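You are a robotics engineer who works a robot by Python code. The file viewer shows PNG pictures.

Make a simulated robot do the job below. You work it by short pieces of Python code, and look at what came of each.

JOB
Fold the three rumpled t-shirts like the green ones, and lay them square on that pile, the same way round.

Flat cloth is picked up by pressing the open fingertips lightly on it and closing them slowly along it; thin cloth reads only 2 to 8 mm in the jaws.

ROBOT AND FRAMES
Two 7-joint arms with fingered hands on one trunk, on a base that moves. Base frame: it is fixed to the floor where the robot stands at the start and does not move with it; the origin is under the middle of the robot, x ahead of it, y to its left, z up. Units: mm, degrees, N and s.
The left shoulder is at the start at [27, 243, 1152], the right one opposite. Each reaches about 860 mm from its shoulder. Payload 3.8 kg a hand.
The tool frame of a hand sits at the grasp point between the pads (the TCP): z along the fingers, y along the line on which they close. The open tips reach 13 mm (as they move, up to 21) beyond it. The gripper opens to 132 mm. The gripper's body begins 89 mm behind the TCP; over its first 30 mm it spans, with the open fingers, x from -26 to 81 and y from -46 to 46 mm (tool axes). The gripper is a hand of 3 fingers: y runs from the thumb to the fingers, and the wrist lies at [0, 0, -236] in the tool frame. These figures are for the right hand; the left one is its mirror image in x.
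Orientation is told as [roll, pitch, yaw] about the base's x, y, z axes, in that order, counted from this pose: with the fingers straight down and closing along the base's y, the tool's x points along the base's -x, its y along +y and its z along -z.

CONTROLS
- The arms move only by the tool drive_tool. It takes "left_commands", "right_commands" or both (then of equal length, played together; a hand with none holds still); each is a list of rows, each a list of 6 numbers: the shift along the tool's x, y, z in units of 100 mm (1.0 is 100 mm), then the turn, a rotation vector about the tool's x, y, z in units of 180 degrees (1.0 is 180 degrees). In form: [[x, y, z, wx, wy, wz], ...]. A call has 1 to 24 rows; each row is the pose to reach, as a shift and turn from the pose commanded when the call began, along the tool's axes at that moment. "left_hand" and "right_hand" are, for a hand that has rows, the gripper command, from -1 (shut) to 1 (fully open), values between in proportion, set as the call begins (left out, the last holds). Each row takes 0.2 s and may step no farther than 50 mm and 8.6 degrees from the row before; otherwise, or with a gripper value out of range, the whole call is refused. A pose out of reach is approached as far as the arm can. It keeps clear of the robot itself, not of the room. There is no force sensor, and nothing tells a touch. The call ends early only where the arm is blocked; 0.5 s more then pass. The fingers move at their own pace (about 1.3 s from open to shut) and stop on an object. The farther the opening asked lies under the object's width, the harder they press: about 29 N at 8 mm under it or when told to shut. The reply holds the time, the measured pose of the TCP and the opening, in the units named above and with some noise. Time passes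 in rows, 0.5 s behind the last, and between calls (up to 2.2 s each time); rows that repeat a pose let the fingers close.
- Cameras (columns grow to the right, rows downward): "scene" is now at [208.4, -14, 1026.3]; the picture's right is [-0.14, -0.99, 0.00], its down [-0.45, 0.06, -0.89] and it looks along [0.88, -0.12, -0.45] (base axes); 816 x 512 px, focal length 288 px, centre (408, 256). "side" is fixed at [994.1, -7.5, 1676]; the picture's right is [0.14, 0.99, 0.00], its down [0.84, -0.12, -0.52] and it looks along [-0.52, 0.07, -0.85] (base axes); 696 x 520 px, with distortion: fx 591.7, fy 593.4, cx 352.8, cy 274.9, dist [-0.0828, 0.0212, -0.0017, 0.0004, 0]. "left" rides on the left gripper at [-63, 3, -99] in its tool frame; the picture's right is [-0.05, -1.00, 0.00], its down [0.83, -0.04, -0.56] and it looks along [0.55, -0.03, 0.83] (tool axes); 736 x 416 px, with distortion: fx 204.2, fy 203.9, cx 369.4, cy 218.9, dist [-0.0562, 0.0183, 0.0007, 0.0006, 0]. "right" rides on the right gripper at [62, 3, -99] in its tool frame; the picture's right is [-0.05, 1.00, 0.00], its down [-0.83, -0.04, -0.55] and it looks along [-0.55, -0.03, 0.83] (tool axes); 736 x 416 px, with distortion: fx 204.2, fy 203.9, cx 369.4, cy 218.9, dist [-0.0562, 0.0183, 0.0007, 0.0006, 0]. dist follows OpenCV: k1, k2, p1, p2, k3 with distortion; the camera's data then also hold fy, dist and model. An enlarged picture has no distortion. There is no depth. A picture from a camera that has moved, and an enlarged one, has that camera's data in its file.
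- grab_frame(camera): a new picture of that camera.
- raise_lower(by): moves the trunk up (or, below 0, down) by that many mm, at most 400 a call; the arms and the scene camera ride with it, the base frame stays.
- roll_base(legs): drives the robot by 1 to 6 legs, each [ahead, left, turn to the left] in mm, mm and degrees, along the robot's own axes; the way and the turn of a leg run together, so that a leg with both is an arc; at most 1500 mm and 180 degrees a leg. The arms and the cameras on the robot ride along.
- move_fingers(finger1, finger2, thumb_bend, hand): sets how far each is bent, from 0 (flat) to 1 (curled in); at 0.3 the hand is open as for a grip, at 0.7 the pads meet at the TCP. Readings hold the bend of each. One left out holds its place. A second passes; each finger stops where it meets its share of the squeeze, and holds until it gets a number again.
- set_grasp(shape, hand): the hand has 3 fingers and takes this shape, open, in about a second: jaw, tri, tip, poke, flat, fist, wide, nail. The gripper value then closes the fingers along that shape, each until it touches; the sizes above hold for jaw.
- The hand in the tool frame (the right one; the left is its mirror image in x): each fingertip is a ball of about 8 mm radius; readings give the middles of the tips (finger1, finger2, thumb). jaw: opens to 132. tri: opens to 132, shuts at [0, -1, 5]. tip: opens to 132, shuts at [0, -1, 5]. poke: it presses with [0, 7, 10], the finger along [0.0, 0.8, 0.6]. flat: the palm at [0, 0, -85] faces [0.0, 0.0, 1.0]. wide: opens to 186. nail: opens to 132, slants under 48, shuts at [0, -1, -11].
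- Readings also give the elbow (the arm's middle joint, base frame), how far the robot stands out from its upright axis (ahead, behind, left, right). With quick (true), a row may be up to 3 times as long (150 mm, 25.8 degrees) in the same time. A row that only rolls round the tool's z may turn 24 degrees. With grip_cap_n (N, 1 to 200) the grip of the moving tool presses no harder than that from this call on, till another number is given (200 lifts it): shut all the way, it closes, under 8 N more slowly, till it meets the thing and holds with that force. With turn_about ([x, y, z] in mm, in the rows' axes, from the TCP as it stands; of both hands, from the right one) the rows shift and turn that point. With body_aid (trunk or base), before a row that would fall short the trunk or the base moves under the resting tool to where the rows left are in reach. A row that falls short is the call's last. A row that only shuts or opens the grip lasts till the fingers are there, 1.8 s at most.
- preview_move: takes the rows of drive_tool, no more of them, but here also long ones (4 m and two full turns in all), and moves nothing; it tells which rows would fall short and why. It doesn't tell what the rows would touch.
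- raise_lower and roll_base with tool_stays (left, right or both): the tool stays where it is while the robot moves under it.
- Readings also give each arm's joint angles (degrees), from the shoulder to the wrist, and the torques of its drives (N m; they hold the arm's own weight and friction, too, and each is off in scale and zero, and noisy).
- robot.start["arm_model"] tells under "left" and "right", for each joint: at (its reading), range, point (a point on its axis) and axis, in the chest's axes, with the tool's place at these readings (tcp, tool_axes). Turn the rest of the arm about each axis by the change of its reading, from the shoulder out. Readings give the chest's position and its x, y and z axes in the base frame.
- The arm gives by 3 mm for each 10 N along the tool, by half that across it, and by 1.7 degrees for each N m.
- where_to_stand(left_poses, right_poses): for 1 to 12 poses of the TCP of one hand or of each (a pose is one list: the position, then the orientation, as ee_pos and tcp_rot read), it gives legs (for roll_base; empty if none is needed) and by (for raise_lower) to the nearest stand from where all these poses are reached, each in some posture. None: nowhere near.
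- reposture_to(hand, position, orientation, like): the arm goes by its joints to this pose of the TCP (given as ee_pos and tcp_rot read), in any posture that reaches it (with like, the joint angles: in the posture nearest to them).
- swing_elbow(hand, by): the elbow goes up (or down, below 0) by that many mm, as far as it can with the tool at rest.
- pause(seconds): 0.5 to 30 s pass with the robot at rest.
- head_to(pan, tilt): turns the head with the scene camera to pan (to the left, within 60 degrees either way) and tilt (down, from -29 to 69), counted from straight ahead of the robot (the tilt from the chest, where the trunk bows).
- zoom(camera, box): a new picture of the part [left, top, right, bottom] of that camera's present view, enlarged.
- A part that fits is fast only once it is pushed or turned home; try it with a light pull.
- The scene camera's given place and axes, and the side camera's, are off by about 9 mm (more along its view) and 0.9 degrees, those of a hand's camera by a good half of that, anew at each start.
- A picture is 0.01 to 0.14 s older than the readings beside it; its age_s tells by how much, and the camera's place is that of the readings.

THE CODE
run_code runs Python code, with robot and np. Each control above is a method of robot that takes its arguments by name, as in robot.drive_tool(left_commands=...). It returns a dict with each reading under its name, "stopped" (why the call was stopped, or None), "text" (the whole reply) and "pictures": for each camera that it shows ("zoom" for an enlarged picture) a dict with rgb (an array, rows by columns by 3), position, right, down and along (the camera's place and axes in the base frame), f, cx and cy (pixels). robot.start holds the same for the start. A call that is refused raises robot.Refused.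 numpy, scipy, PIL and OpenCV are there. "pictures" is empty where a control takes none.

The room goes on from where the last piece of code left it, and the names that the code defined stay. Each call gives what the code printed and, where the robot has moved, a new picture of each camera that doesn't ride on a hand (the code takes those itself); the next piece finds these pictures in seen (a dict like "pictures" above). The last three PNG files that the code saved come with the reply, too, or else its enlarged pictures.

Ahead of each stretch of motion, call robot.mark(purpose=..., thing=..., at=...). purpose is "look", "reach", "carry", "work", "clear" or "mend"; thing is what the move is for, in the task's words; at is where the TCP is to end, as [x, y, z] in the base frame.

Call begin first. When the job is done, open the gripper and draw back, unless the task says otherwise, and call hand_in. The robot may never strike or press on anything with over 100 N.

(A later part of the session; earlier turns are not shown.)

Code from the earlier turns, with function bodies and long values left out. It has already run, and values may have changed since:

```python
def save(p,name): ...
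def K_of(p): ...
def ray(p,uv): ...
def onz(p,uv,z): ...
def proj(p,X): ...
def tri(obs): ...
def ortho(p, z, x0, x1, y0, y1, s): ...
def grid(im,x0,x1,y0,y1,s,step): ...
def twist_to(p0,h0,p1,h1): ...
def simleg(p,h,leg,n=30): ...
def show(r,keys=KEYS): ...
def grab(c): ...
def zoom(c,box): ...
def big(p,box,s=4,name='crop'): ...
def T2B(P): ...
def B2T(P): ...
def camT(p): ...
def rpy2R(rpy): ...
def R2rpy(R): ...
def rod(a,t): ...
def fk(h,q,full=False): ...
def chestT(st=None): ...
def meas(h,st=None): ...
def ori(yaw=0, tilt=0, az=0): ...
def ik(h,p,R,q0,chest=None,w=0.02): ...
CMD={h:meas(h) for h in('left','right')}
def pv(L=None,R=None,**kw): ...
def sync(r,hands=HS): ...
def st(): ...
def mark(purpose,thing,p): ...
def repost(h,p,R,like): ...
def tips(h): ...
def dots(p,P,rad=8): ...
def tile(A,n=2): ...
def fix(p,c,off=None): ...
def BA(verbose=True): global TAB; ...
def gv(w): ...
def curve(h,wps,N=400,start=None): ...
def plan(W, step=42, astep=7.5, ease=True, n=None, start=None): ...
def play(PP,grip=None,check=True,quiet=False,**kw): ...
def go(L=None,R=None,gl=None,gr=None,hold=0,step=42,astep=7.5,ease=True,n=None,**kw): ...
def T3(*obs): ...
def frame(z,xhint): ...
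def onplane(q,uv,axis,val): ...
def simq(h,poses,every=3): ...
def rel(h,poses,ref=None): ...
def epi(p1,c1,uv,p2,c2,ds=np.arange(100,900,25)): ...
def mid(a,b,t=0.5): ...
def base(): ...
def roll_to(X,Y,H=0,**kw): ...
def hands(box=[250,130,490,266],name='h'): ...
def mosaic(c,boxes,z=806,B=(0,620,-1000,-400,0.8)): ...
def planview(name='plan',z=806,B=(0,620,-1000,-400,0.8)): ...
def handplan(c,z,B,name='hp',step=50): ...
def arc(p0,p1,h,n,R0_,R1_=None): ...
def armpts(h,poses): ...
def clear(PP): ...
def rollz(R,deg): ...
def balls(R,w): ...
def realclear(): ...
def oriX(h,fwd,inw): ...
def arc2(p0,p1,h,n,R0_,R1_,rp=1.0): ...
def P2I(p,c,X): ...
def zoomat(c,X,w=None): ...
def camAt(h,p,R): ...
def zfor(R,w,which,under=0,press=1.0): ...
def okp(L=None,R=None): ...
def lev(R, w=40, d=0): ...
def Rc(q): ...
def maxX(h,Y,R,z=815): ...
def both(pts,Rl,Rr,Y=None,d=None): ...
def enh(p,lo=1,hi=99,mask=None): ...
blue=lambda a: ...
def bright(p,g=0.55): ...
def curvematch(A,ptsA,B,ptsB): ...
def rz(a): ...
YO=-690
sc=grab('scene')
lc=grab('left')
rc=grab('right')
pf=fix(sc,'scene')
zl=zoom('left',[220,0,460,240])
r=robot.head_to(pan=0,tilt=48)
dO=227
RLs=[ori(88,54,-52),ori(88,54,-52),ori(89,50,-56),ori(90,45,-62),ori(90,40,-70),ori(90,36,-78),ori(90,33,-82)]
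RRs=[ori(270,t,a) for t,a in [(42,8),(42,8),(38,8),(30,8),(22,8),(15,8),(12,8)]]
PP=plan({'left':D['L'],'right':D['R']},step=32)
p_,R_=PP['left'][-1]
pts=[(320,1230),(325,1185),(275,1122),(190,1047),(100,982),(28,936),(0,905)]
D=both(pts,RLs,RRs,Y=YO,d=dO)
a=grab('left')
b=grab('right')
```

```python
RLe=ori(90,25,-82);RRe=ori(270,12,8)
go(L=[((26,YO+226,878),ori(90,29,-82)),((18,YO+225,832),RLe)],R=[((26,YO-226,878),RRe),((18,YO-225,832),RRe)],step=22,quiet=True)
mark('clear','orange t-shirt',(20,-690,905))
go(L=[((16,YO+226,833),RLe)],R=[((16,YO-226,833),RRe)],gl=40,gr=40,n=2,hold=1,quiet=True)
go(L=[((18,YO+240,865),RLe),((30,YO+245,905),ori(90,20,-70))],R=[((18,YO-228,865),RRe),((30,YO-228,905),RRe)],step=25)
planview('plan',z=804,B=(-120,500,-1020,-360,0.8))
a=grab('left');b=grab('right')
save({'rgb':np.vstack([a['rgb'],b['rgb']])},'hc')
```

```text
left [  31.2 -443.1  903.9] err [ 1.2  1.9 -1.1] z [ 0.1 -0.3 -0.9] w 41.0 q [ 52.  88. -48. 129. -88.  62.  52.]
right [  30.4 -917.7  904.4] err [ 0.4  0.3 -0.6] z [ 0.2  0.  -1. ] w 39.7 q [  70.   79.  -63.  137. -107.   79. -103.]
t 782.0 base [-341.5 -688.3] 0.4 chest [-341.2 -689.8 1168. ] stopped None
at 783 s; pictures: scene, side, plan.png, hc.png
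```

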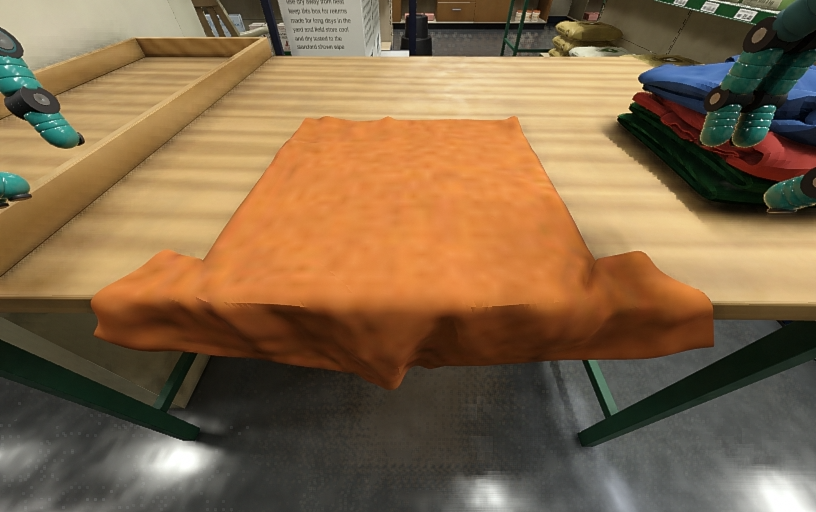

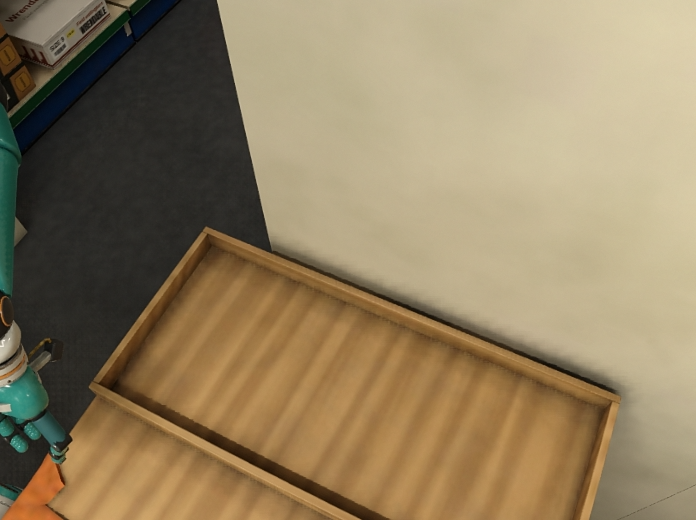

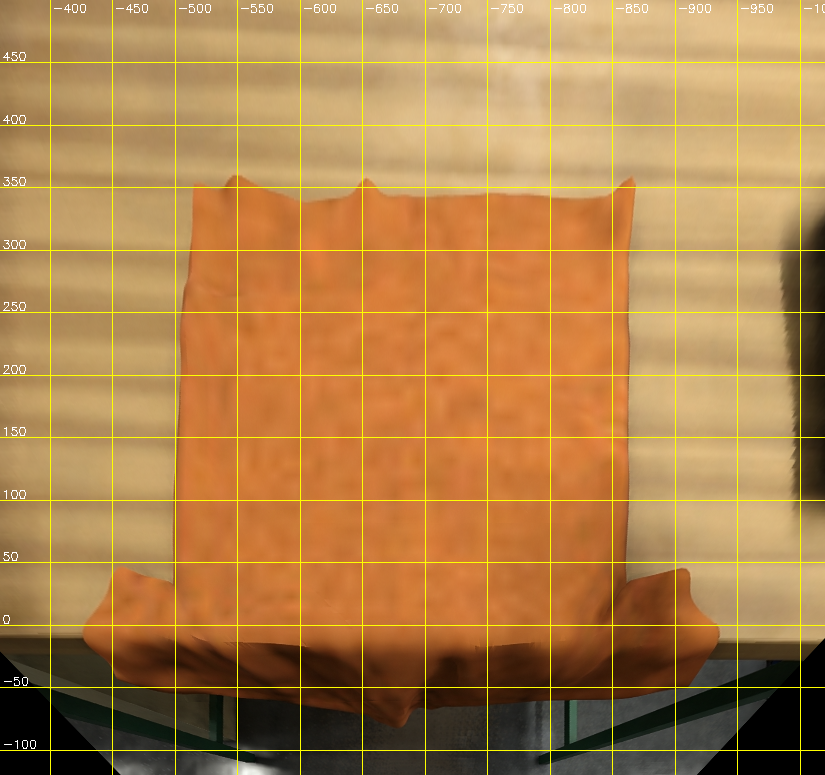

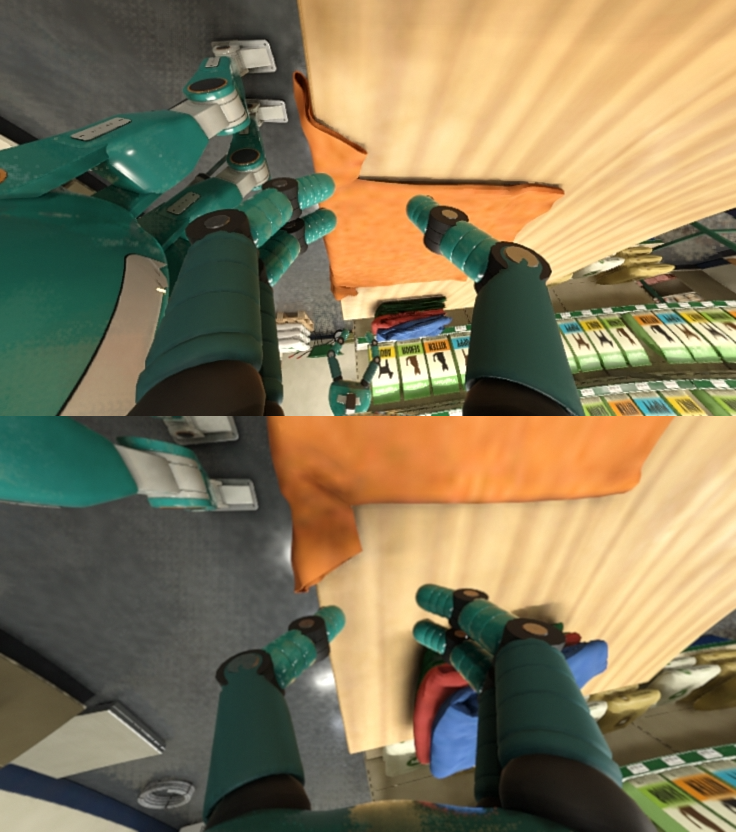

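```python
mark('reach','orange t-shirt (hem corners)',(316,-848,812))
roll_to(-252,-682,0)
RHr=lev(ori(180,30,0),34,0);RHl=lev(ori(-20,26,-10),20,0)
print(zfor(RHr,35,'all'),zfor(RHr,35,'t',1.5),zfor(RHl,20,'all',1.5),balls(RHr,35),balls(RHl,20))
go(L=[((215,-490,900),mid(CMD['left'][1],RHl,0.55)),((305,-543,850),RHl)],R=[((215,-875,900),mid(CMD['right'][1],RHr,0.55)),((305,-848,850),RHr)],gl=20,gr=35,hold=1)
B=(220,420,-640,-440,0.35);a=handplan('left',803,B,None,step=20)
B=(220,420,-940,-740,0.35);b=handplan('right',803,B,None,step=20)
save({'rgb':np.hstack([a,b])},'hp')
```

```text
[]
left [ 123.2 -441.5  902.3] err [0. 0. 0.] z [ 0.1 -0.3 -0.9] w 41.0 q [ 52.  88. -48. 129. -88.  62.  52.]
right [ 117.7 -916.2  903.1] err [0. 0. 0.] z [ 0.2  0.  -1. ] w 39.7 q [  70.   79.  -63.  137. -107.   79. -103.]
t 784.0 base [-250.7 -683.2] -0.3 chest [-250.6 -683.6 1168.1] stopped None
814.3934539627462 815.8934539627462 815.5800413964745 [[ 18.3 -21.5   4.8]
 [ -1.8 -27.7  -6.8]
 [ -3.9  25.6  -6.9]] [[  1.6  21.1  -6.6]
 [ 20.    9.2   3.2]
 [ -7.4 -16.7  -6.6]]
left [ 304.  -544.2  850.3] err [-1.  -1.2  0.3] z [ 0.4 -0.1 -0.9] w 19.6 q [  76.   53.  -72.  103. -125.   68.  -49.]
right [ 306.2 -846.5  851.9] err [1.2 1.5 1.9] z [ 0.5 -0.  -0.9] w 33.8 q [  66.   50.  -59.  105. -137.   78.  -37.]
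t 788.8 base [-250.4 -683.1] -0.3 chest [-251.7 -684.  1169.1] stopped None
at 789 s; pictures: scene, side, hp.png
```

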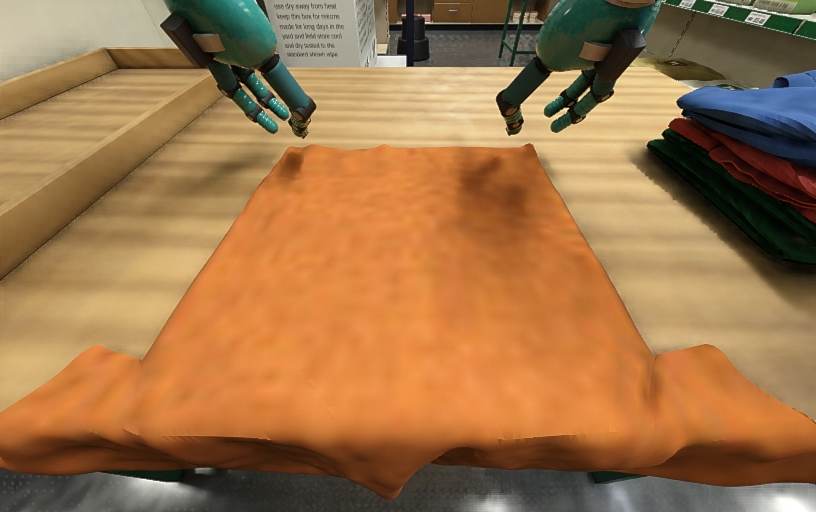

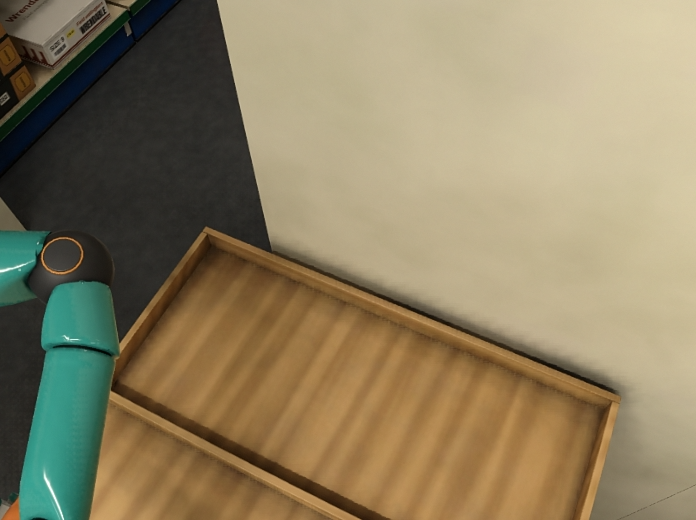

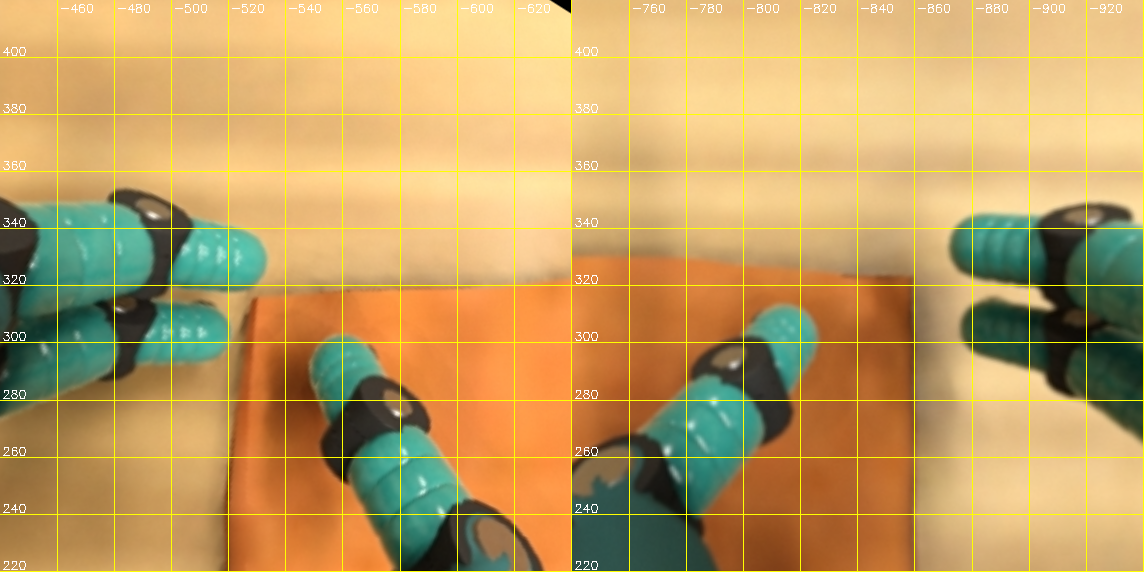

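```python
go(L=[((292,-558,830),RHl),((292,-558,815),RHl)],R=[((298,-844,830),RHr),((298,-844,814),RHr)],n=3,hold=1,quiet=True)
print(tips('left'),tips('right'))
go(R=[((298,-835,813.5),RHr)],gr=0,n=3,hold=3,grip_cap_n=7)
hands([230,110,510,300])
```

```text
[[ 311.7 -550.3  820.1]
 [ 293.4 -538.9  810.5]
 [ 283.7 -575.7  812.9]] [[ 318.7 -865.1  823.4]
 [ 298.4 -870.8  811.4]
 [ 295.3 -818.9  813.1]]
left [ 290.3 -557.7  818.3] err [-1.7  0.3  3.3] z [ 0.4 -0.1 -0.9] w 19.1 q [  73.   50.  -74.  102. -130.   67.  -46.]
right [ 298.5 -835.4  819.4] err [ 0.5 -0.4  5.9] z [ 0.5 -0.  -0.9] w 0.0 q [  63.   47.  -62.  104. -142.   77.  -35.]
t 791.8 base [-250.4 -683.1] -0.3 chest [-253.6 -684.4 1169.1] stopped None
at 792 s; pictures: scene, side, h.png
```

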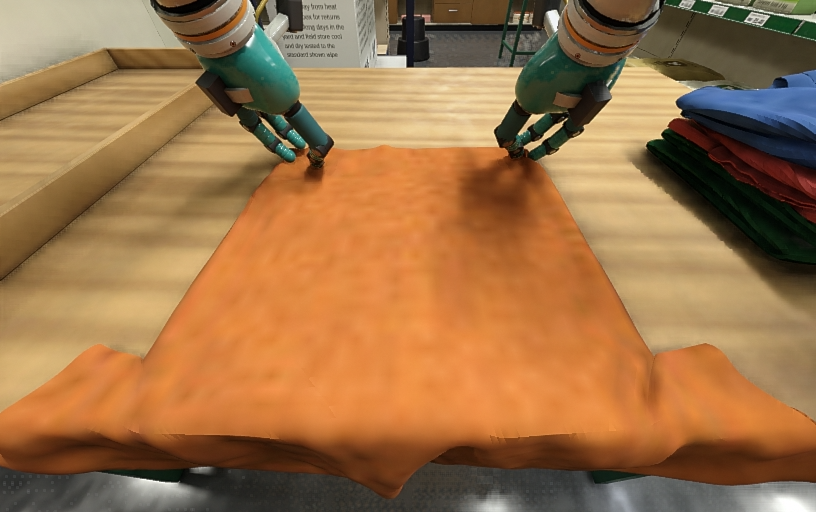

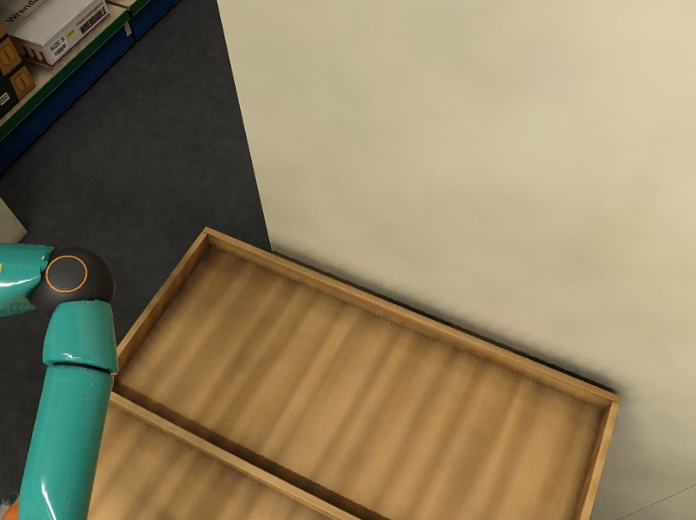

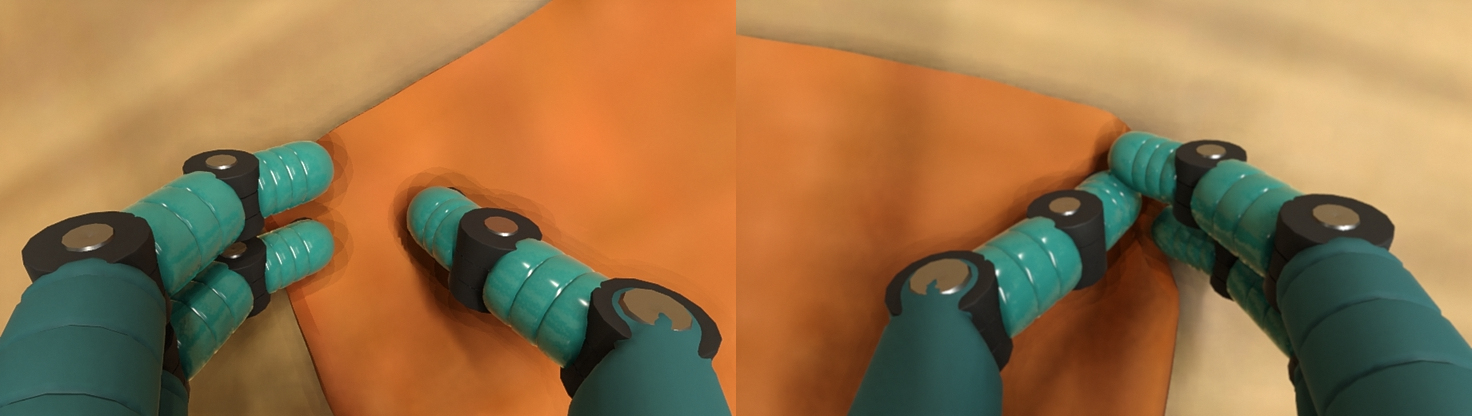

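```python
mark('work','orange t-shirt (slide it onto the table)',(453,-835,815))
go(L=[((421,-546,815),RHl)],R=[((421,-835,816),RHr)],step=17,hold=1,grip_cap_n=12)
planview('plan',z=804,B=(-100,540,-1020,-360,0.8))
hands([230,110,510,300])
```

```text
left [ 419.9 -547.   818.5] err [-1.1 -1.   3.5] z [ 0.4 -0.1 -0.9] w 19.0 q [  79.   38.  -72.   66. -117.   58.  -71.]
right [ 421.3 -835.2  819.4] err [ 0.3 -0.2  3.4] z [ 0.5 -0.  -0.9] w 0.0 q [  73.   36.  -61.   69. -134.   64.  -54.]
t 795.1 base [-250.4 -683.1] -0.3 chest [-253.6 -684.4 1169.2] stopped None
at 795 s; pictures: scene, side, plan.png, h.png
```

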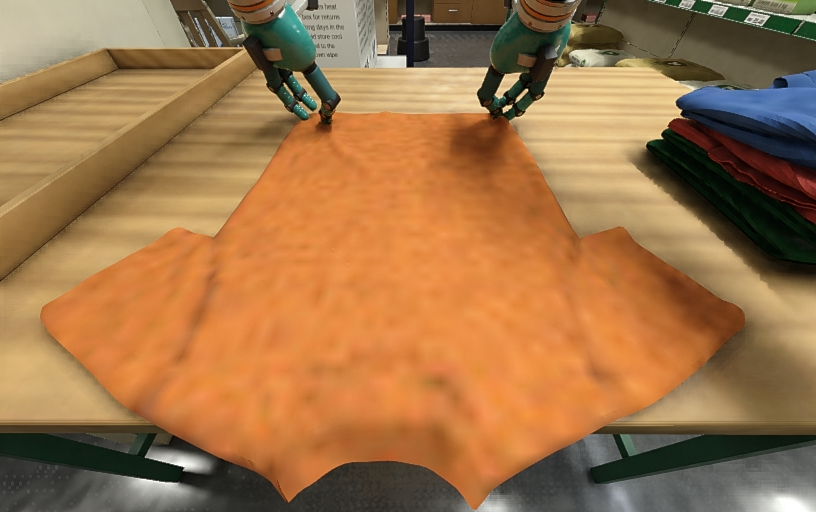

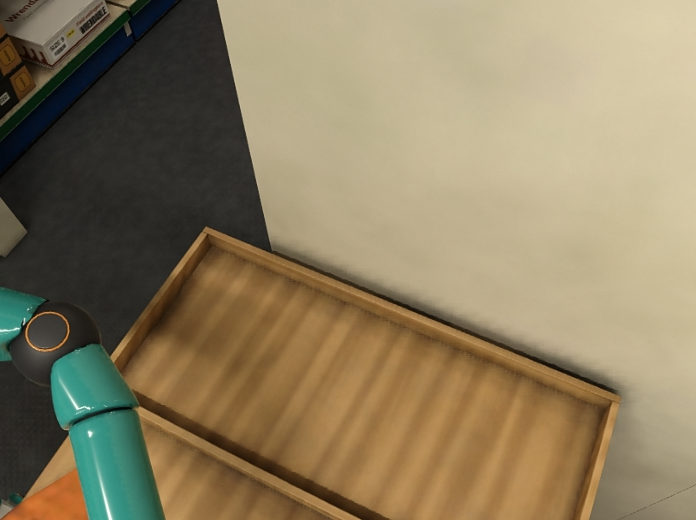

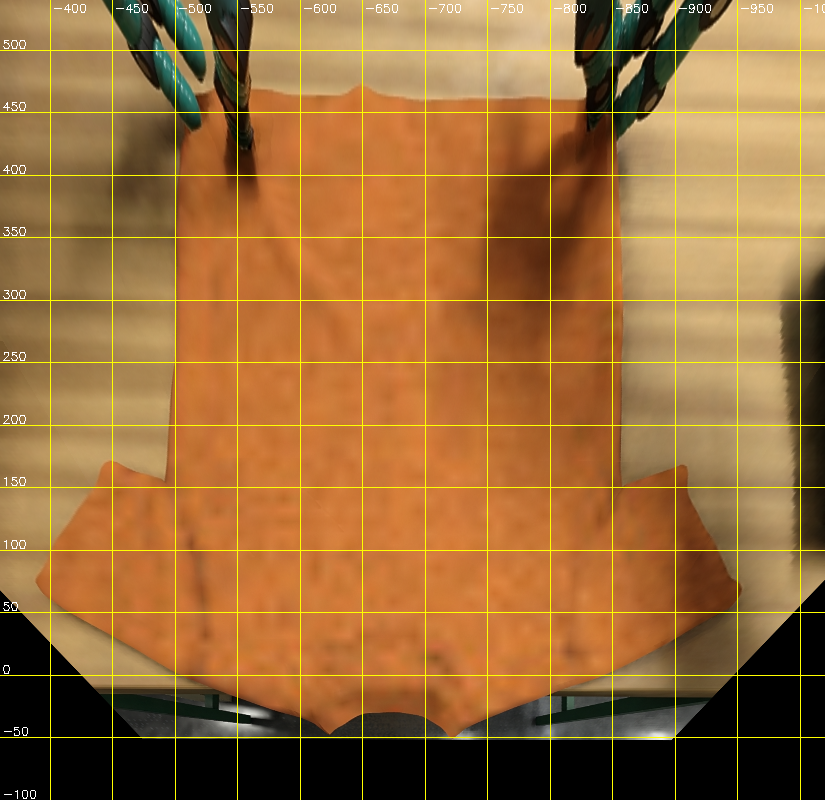

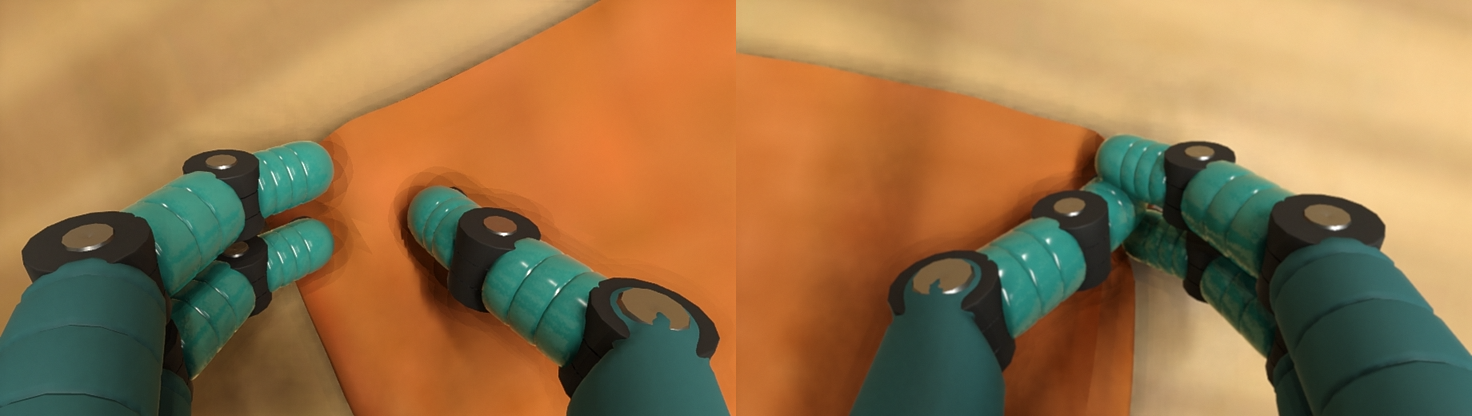

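```python
RHr2=lev(ori(180,37,0),34,0);RHl2=lev(ori(-20,34,-10),20,0)
print(zfor(RHl2,20,'all',1.5),zfor(RHr2,0,'all',1.5),zfor(RHr,0,'all',1.5),balls(RHl2,20),balls(RHr2,0),balls(RHr,0))
L=[((466,-541,815),RHl2)];R=[((466,-831,815.5),RHr2)]
PP=plan({'left':L,'right':R},step=16);pv(L=PP['left'],R=PP['right'])
go(L=L,R=R,step=16,hold=1)
planview('plan',z=804,B=(-60,560,-1020,-360,0.8))
B=(380,560,-940,-740,0.35);b=handplan('right',803,B,None,step=20)
B=(380,560,-640,-440,0.35);a=handplan('left',803,B,None,step=20)
save({'rgb':np.hstack([a,b])},'hp')
```

```text
816.0082269367712 818.7227921154077 818.0904057962465 [[  2.2  21.   -7. ]
 [ 19.2   9.6   5.6]
 [ -6.2 -17.   -6.9]] [[ 13.9  -4.6   4.2]
 [ -4.6 -10.8  -9.7]
 [  0.5   8.7  -4.6]] [[ 14.3  -4.6   2.5]
 [ -5.7 -10.8  -9.1]
 [ -0.    8.7  -4.6]]
every row is in reach
left [ 463.5 -542.6  818.6] err [-2.5 -1.6  3.6] z [ 0.6 -0.1 -0.8] w 18.6 q [  79.   35.  -71.   57. -121.   48.  -72.]
right [ 465.4 -831.5  819.6] err [-0.6 -0.5  4.1] z [ 0.6 -0.  -0.8] w 0.0 q [  74.   31.  -62.   59. -138.   56.  -54.]
t 796.5 base [-250.4 -683.1] -0.3 chest [-254.2 -684.4 1169.1] stopped None
at 796 s; pictures: scene, side, plan.png, hp.png
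```

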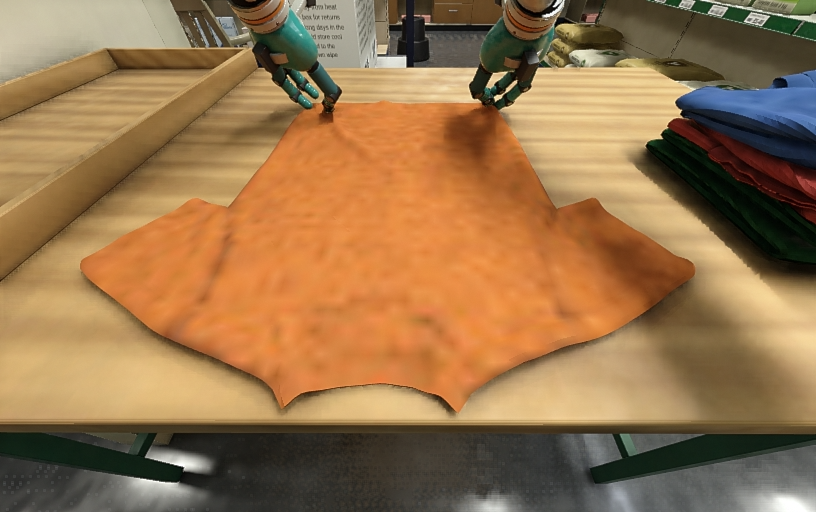

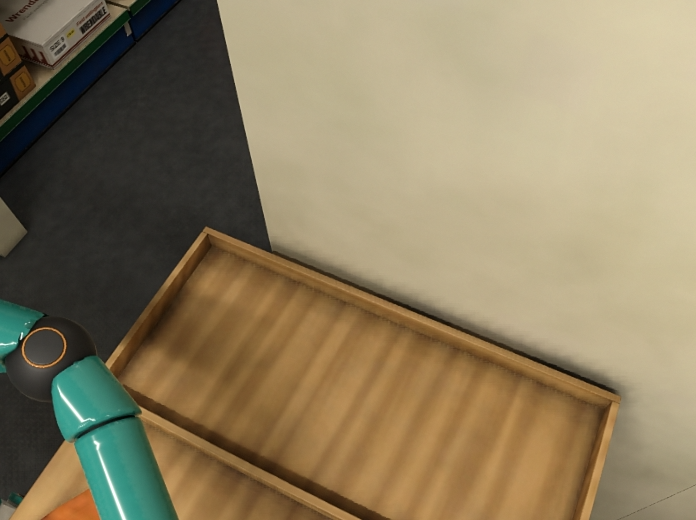

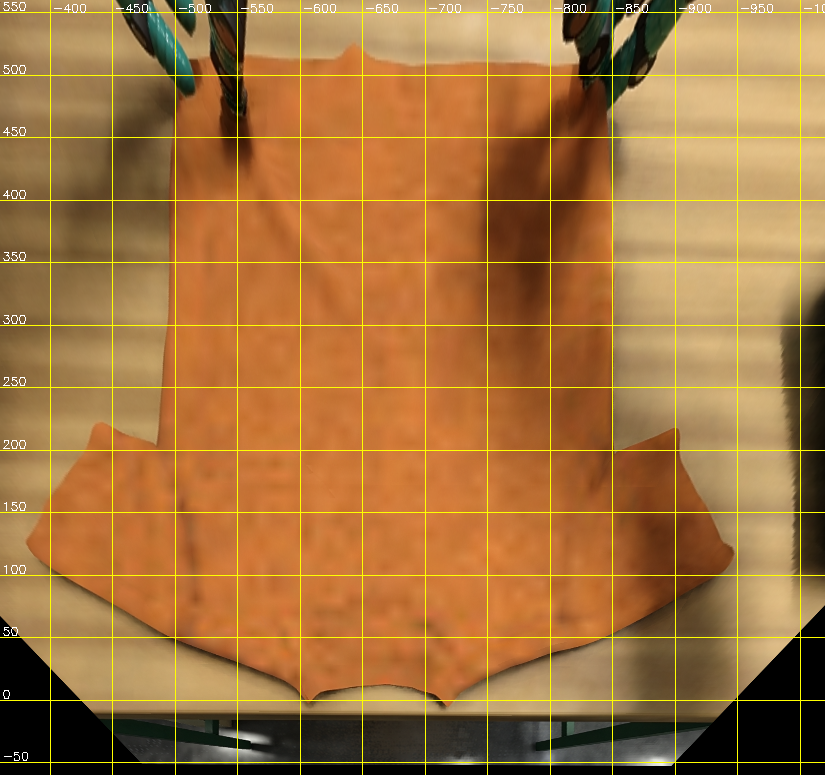

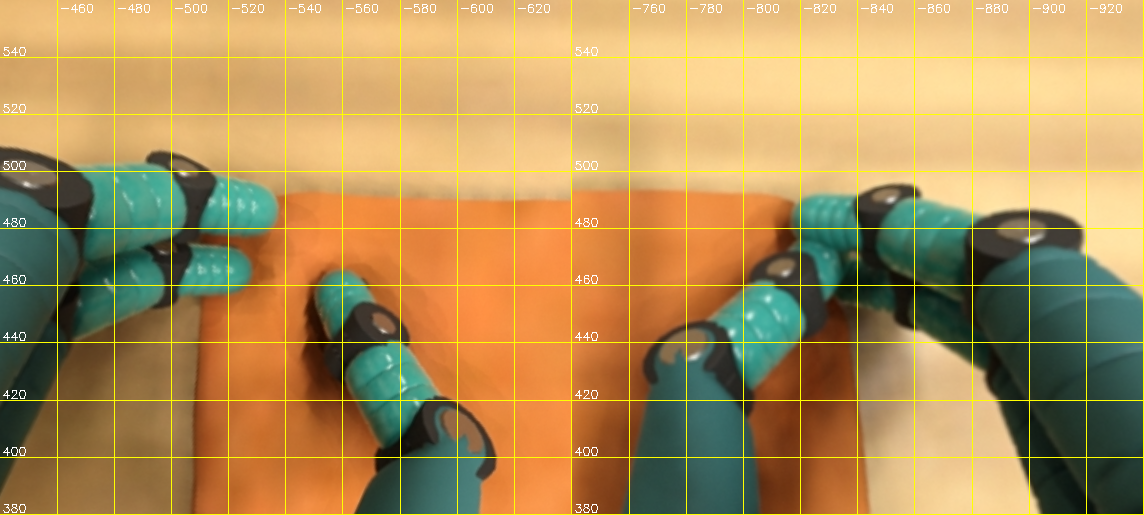

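```python
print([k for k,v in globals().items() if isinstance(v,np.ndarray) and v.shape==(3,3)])
RSv=lev(ori(-40,35,-42),42,2);print(balls(RSv,42),zfor(RSv,42,'all'),zfor(RSv,42,'t'))
pS=np.array([84,-877,815.])
WL=[((455,-545,860),RHl2),((260,-700,900),mid(RHl2,RSv,0.6)),(pS+[0,0,35],RSv)]
PP=plan({'left':WL});pv(L=PP['left']);simq('left',PP['left'],4)
A=arc(pS,(84,-640,836),102,10,RSv)
pv(L=PP['left'][::2]+[(pS,RSv)]+A);print(pS-236*RSv[:,2],fix(grab('scene'),'scene')['position'])
```

```text
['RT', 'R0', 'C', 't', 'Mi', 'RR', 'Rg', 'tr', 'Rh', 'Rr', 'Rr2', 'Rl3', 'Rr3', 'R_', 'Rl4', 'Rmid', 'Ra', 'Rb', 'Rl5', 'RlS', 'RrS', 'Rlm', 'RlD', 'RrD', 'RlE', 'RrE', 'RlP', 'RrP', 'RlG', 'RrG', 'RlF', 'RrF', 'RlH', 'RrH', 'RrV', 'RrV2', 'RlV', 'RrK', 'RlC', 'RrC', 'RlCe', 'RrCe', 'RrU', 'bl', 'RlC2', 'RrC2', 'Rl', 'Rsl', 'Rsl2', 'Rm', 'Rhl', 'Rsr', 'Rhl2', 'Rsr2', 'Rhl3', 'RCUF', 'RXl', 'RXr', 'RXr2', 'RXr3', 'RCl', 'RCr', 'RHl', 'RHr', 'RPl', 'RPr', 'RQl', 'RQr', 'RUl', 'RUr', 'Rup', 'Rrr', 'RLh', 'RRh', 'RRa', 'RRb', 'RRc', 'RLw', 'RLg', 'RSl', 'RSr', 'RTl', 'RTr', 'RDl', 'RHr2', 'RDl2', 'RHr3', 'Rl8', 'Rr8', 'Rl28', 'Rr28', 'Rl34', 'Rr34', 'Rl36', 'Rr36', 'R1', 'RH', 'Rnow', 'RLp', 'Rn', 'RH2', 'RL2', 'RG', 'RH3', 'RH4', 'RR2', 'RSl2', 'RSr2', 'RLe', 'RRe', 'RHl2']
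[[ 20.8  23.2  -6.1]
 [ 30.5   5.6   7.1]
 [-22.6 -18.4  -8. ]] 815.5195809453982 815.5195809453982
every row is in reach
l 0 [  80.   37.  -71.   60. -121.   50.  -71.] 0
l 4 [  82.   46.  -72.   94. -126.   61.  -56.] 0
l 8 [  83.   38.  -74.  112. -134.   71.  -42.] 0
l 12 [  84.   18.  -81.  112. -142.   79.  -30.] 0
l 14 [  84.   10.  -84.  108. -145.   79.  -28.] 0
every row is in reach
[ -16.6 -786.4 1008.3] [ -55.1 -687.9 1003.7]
at 796 s; pictures: scene, side
```

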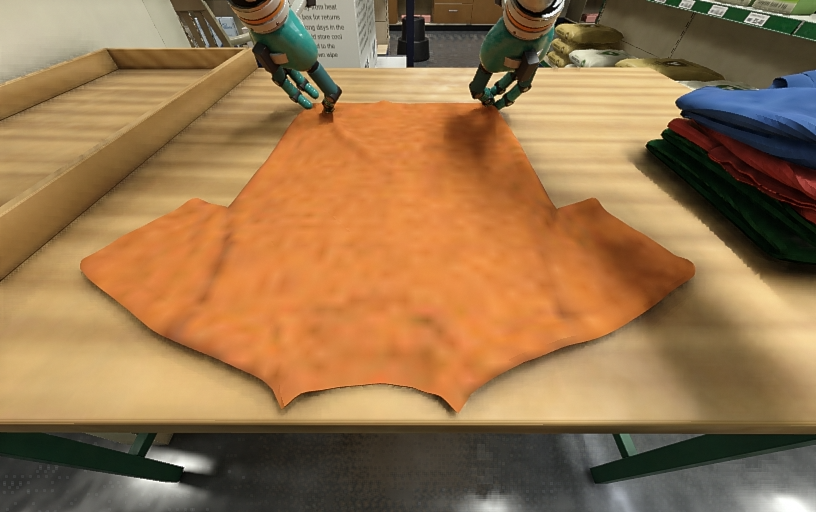

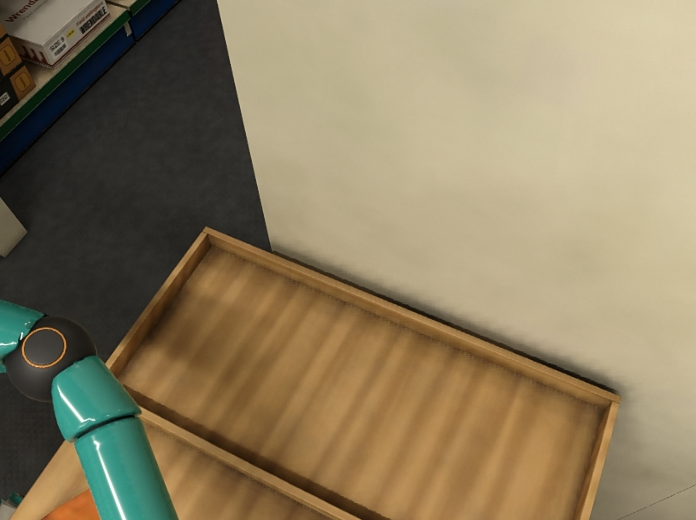

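```python
for k in ['RDl','RDl2','RHr3','Rsl','Rsl2','Rsr','Rsr2','Rhl','Rhl2','Rhl3','RXl','RXr']:
    R_=globals()[k];print(k,'z',(R_[:,2]*100).round(),'y',(R_[:,1]*100).round())
for a in [(-55,32,-58),(-50,30,-52),(-55,25,-60)]:
    R_=lev(ori(*a),42,2);print(a,(R_[:,1]*100).round(),balls(R_,42).round(1).tolist(),pS-236*R_[:,2],okp(L=[(pS+[0,0,35],R_),(pS,R_)]+arc(pS,(84,-640,836),102,10,R_)))
```

```text
RDl z [ 43.  -8. -90.] y [48. 86. 16.]
RDl2 z [ 61.  -5. -79.] y [35. 91. 21.]
RHr3 z [ 65.  14. -74.] y [ 38. -91.  16.]
Rsl z [ 43. -38. -82.] y [81. 56. 16.]
Rsl2 z [ 39. -11. -91.] y [52. 85. 13.]
Rsr z [ 44.  37. -82.] y [ 79. -59.  16.]
Rsr2 z [ 39.  11. -91.] y [ 52. -85.  13.]
Rhl z [ 60.   0. -80.] y [21. 97. 16.]
Rhl2 z [ 62.   0. -79.] y [20. 97. 16.]
Rhl3 z [ 65. -14. -74.] y [38. 91. 16.]
RXl z [  0. -16. -99.] y [-100.    0.   -0.]
RXr z [  0.  16. -99.] y [-100.    0.    0.]
(-55, 32, -58) [94. 30. 15.] [[26.6, 16.5, -5.8], [30.9, -3.8, 6.3], [-27.1, -10.7, -8.0]] [  17.7 -770.9 1015.1] True
(-50, 30, -52) [91. 39. 15.] [[24.6, 19.3, -5.8], [31.3, -0.7, 5.6], [-26.1, -13.3, -7.8]] [  11.4 -784.  1019.4] True
(-55, 25, -60) [96. 23. 13.] [[27.0, 15.7, -5.6], [31.0, -5.9, 4.1], [-28.1, -8.5, -7.5]] [  34.1 -790.6 1028.9] True
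at 796 s; pictures: scene, side
```

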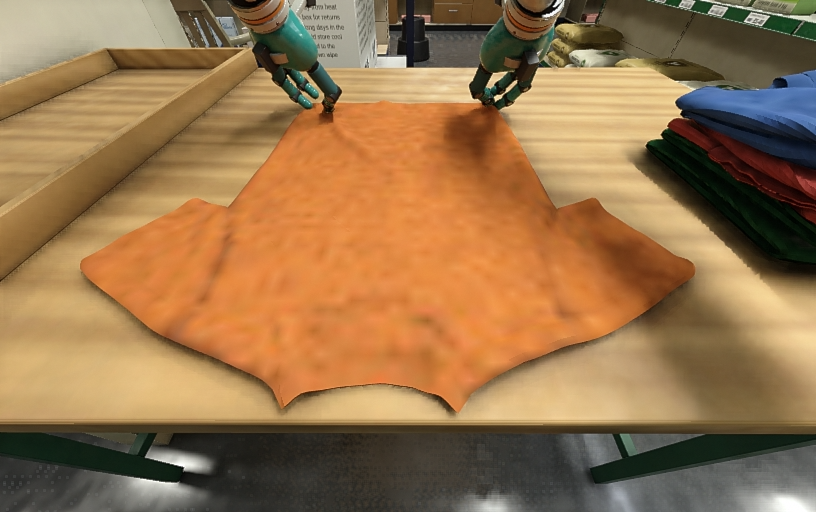

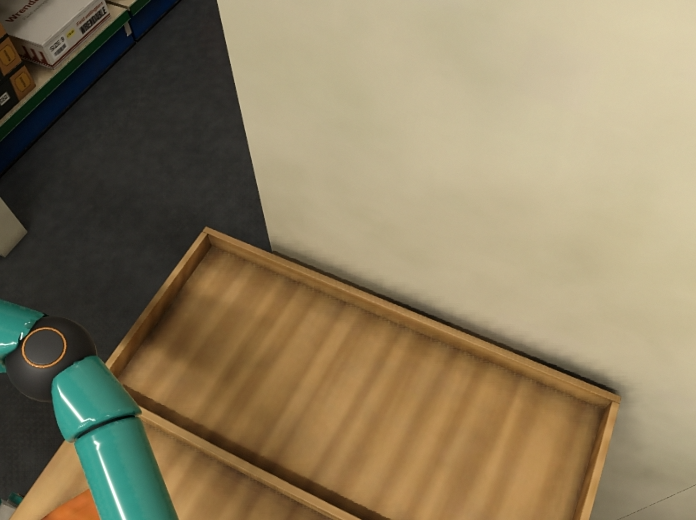

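```python
RSv=lev(ori(-45,31,-47),42,2);print(balls(RSv,42),zfor(RSv,42,'t'))
RHr4=lev(ori(180,37,0),42,1.5);print(balls(RHr4,42),zfor(RHr4,42,'t',1.5),balls(RHr4,0))
pS=np.array([90,-888,815.])
mark('reach','orange t-shirt (right sleeve and hem corner)',pS)
go(L=[((460,-543,845),RHl2)],R=[((465,-832,832),RHr2)],n=2,quiet=True)
go(L=[((380,-600,885),mid(RHl2,RSv,0.3)),((220,-740,895),mid(RHl2,RSv,0.7)),(pS+[0,0,35],RSv)],R=[((465,-829,836),mid(RHr2,RHr4,0.3)),((465,-826,838),mid(RHr2,RHr4,0.7)),((465,-824,838),RHr4)],gl=42,gr=42,hold=1)
B=(0,180,-1000,-800,0.35);a=handplan('left',805,B,None,step=20)
B=(380,560,-940,-740,0.35);b=handplan('right',803,B,None,step=20)
save({'rgb':np.hstack([a,b])},'hp');print(realclear())
```

```text
[[ 22.9  21.3  -5.8]
 [ 31.1   2.1   6. ]
 [-24.7 -15.6  -7.9]] 815.4461460015656
[[ 18.3 -24.9   7.5]
 [ -0.3 -31.1  -6.5]
 [ -3.8  29.   -7.9]] 816.8673777288061 [[ 13.9  -4.6   4.2]
 [ -4.6 -10.8  -9.7]
 [  0.5   8.7  -4.6]]
left [  90.5 -888.2  851.9] err [ 0.5 -0.2  1.9] z [ 0.3 -0.4 -0.9] w 40.6 q [  84.    9.  -81.  104. -139.   76.  -39.]
right [ 464.  -821.5  841.5] err [-1.   2.5  3.5] z [ 0.6 -0.  -0.8] w 42.6 q [  76.   32.  -62.   62. -138.   58.  -53.]
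t 801.8 base [-250.4 -683.1] -0.3 chest [-252.2 -684.2 1168.7] stopped None
182.403704065986
at 802 s; pictures: scene, side, hp.png
```

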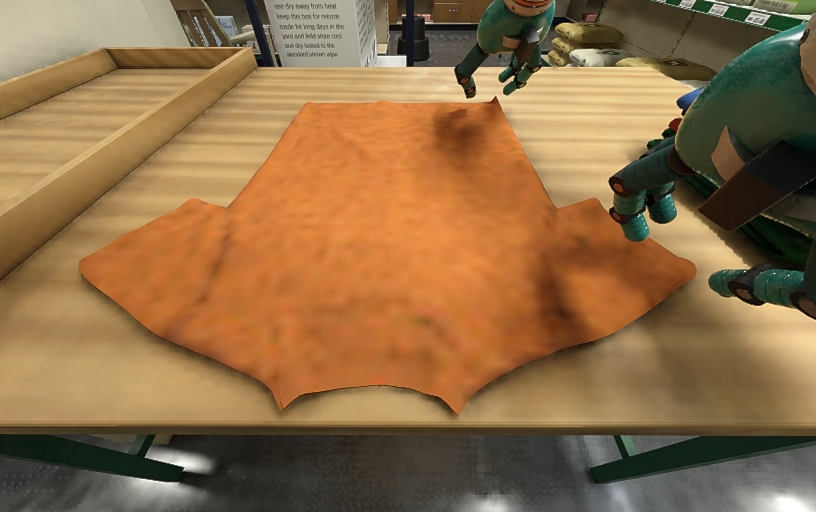

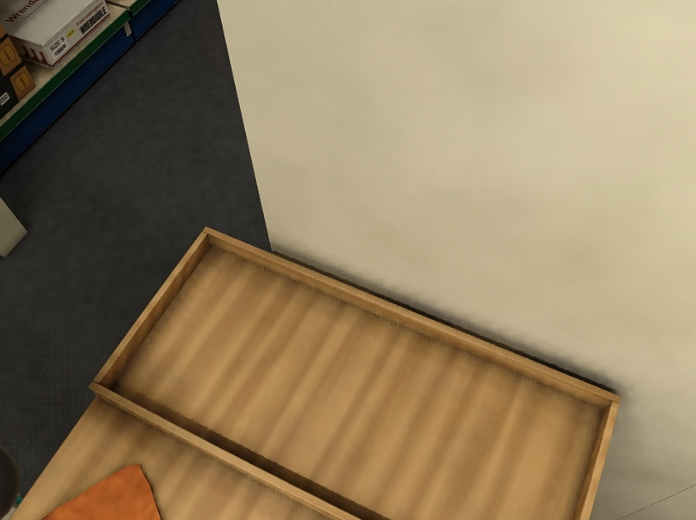

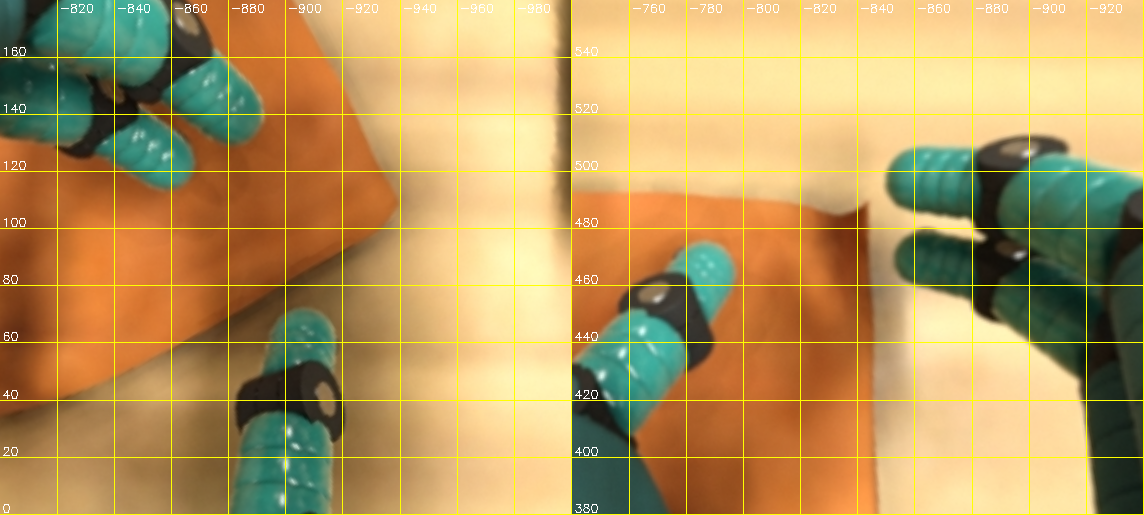

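```python
pS=np.array([90,-887,814.]);pH=np.array([464,-826,814.5])
go(L=[(pS,RSv)],R=[(pH,RHr4)],n=3,hold=1,quiet=True)
print(tips('left'),tips('right'))
pS2=pS+[9.5,5.5,0];pH2=pH+[0,8,0]
go(L=[(pS2,RSv)],R=[(pH2,RHr4)],gl=0,gr=0,n=4,hold=3,grip_cap_n=7)
hands([230,110,510,300])
```

```text
[[ 120.6 -886.   822.5]
 [ 113.  -866.3  810.1]
 [  66.4 -901.   809.9]] [[ 482.5 -848.8  827.7]
 [ 463.4 -855.4  813.2]
 [ 460.6 -796.   811.8]]
left [ 100.3 -879.6  819.6] err [0.8 1.9 5.6] z [ 0.4 -0.4 -0.8] w 0.1 q [  82.   10.  -84.  101. -142.   72.  -40.]
right [ 464.6 -818.8  819.5] err [ 0.6 -0.8  5. ] z [ 0.6 -0.  -0.8] w 0.4 q [  75.   30.  -63.   59. -139.   56.  -53.]
t 804.9 base [-250.4 -683.1] -0.3 chest [-253.  -685.  1168.5] stopped None
at 805 s; pictures: scene, side, h.png
```

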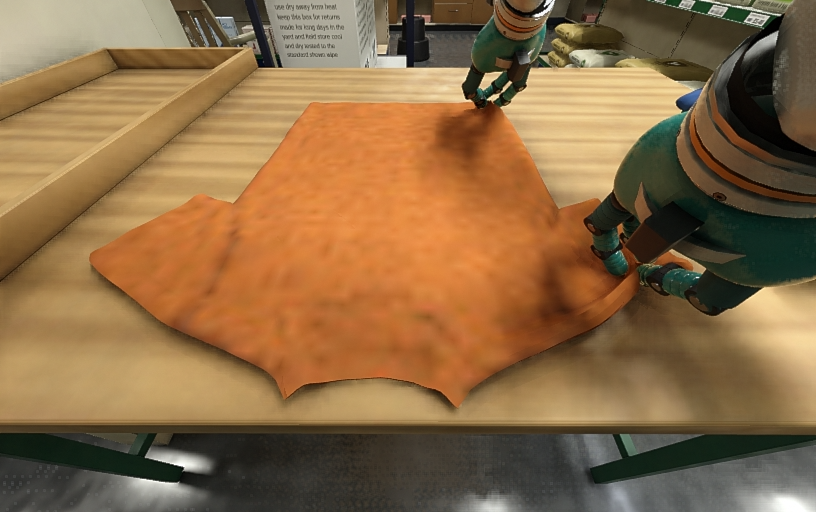

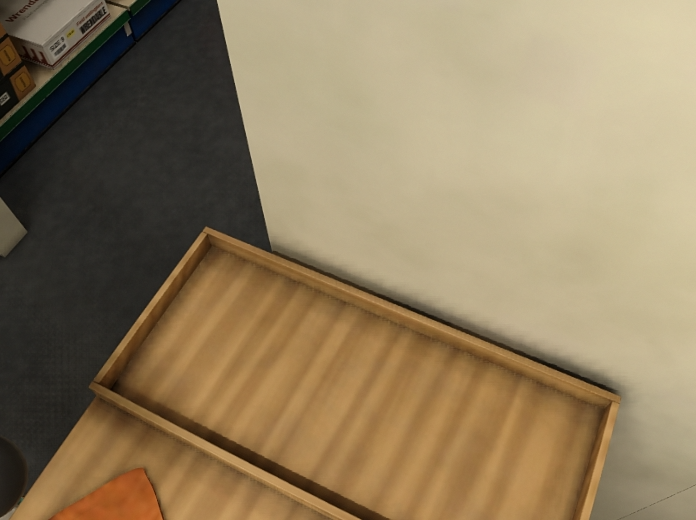

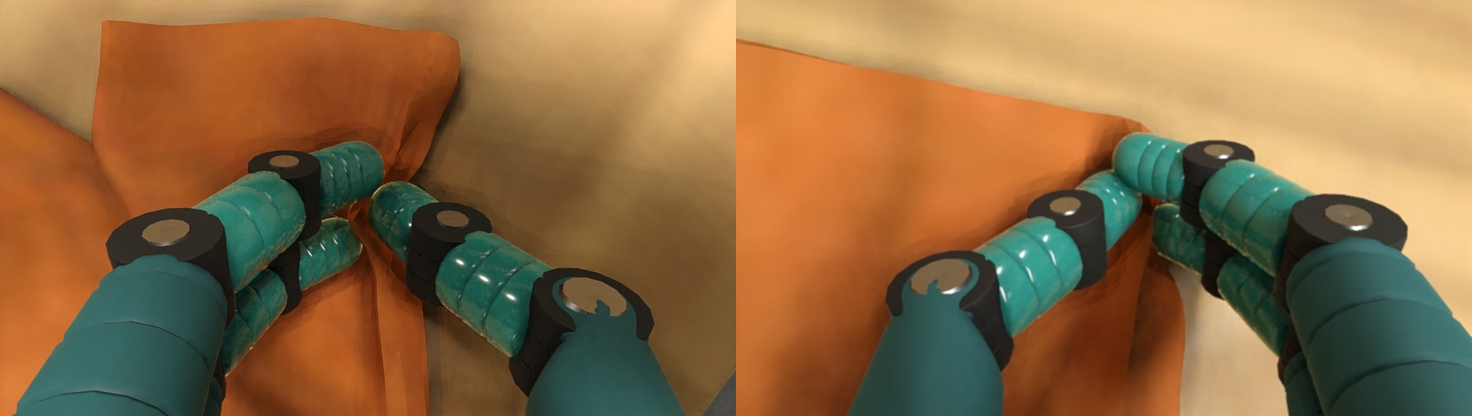

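```python
mark('work','orange t-shirt (fold right side in)',(100,-660,836))
go(L=[((100,-876,850),RSv)],R=[((464,-817,834),RHr4)],n=3,hold=1,grip_cap_n=13)
hands([230,110,510,300])
planview('plan',z=804,B=(-60,560,-1020,-360,0.8))
```

```text
left [ 101.3 -875.3  850.9] err [1.3 0.7 0.9] z [ 0.3 -0.4 -0.9] w 0.1 q [  84.   12.  -81.  105. -138.   75.  -40.]
right [ 464.8 -816.   835.7] err [0.8 1.  1.7] z [ 0.6 -0.  -0.8] w 0.1 q [  76.   31.  -62.   61. -138.   58.  -53.]
t 807.1 base [-250.4 -683.1] -0.3 chest [-251.6 -684.9 1169. ] stopped None
at 807 s; pictures: scene, side, h.png, plan.png
```

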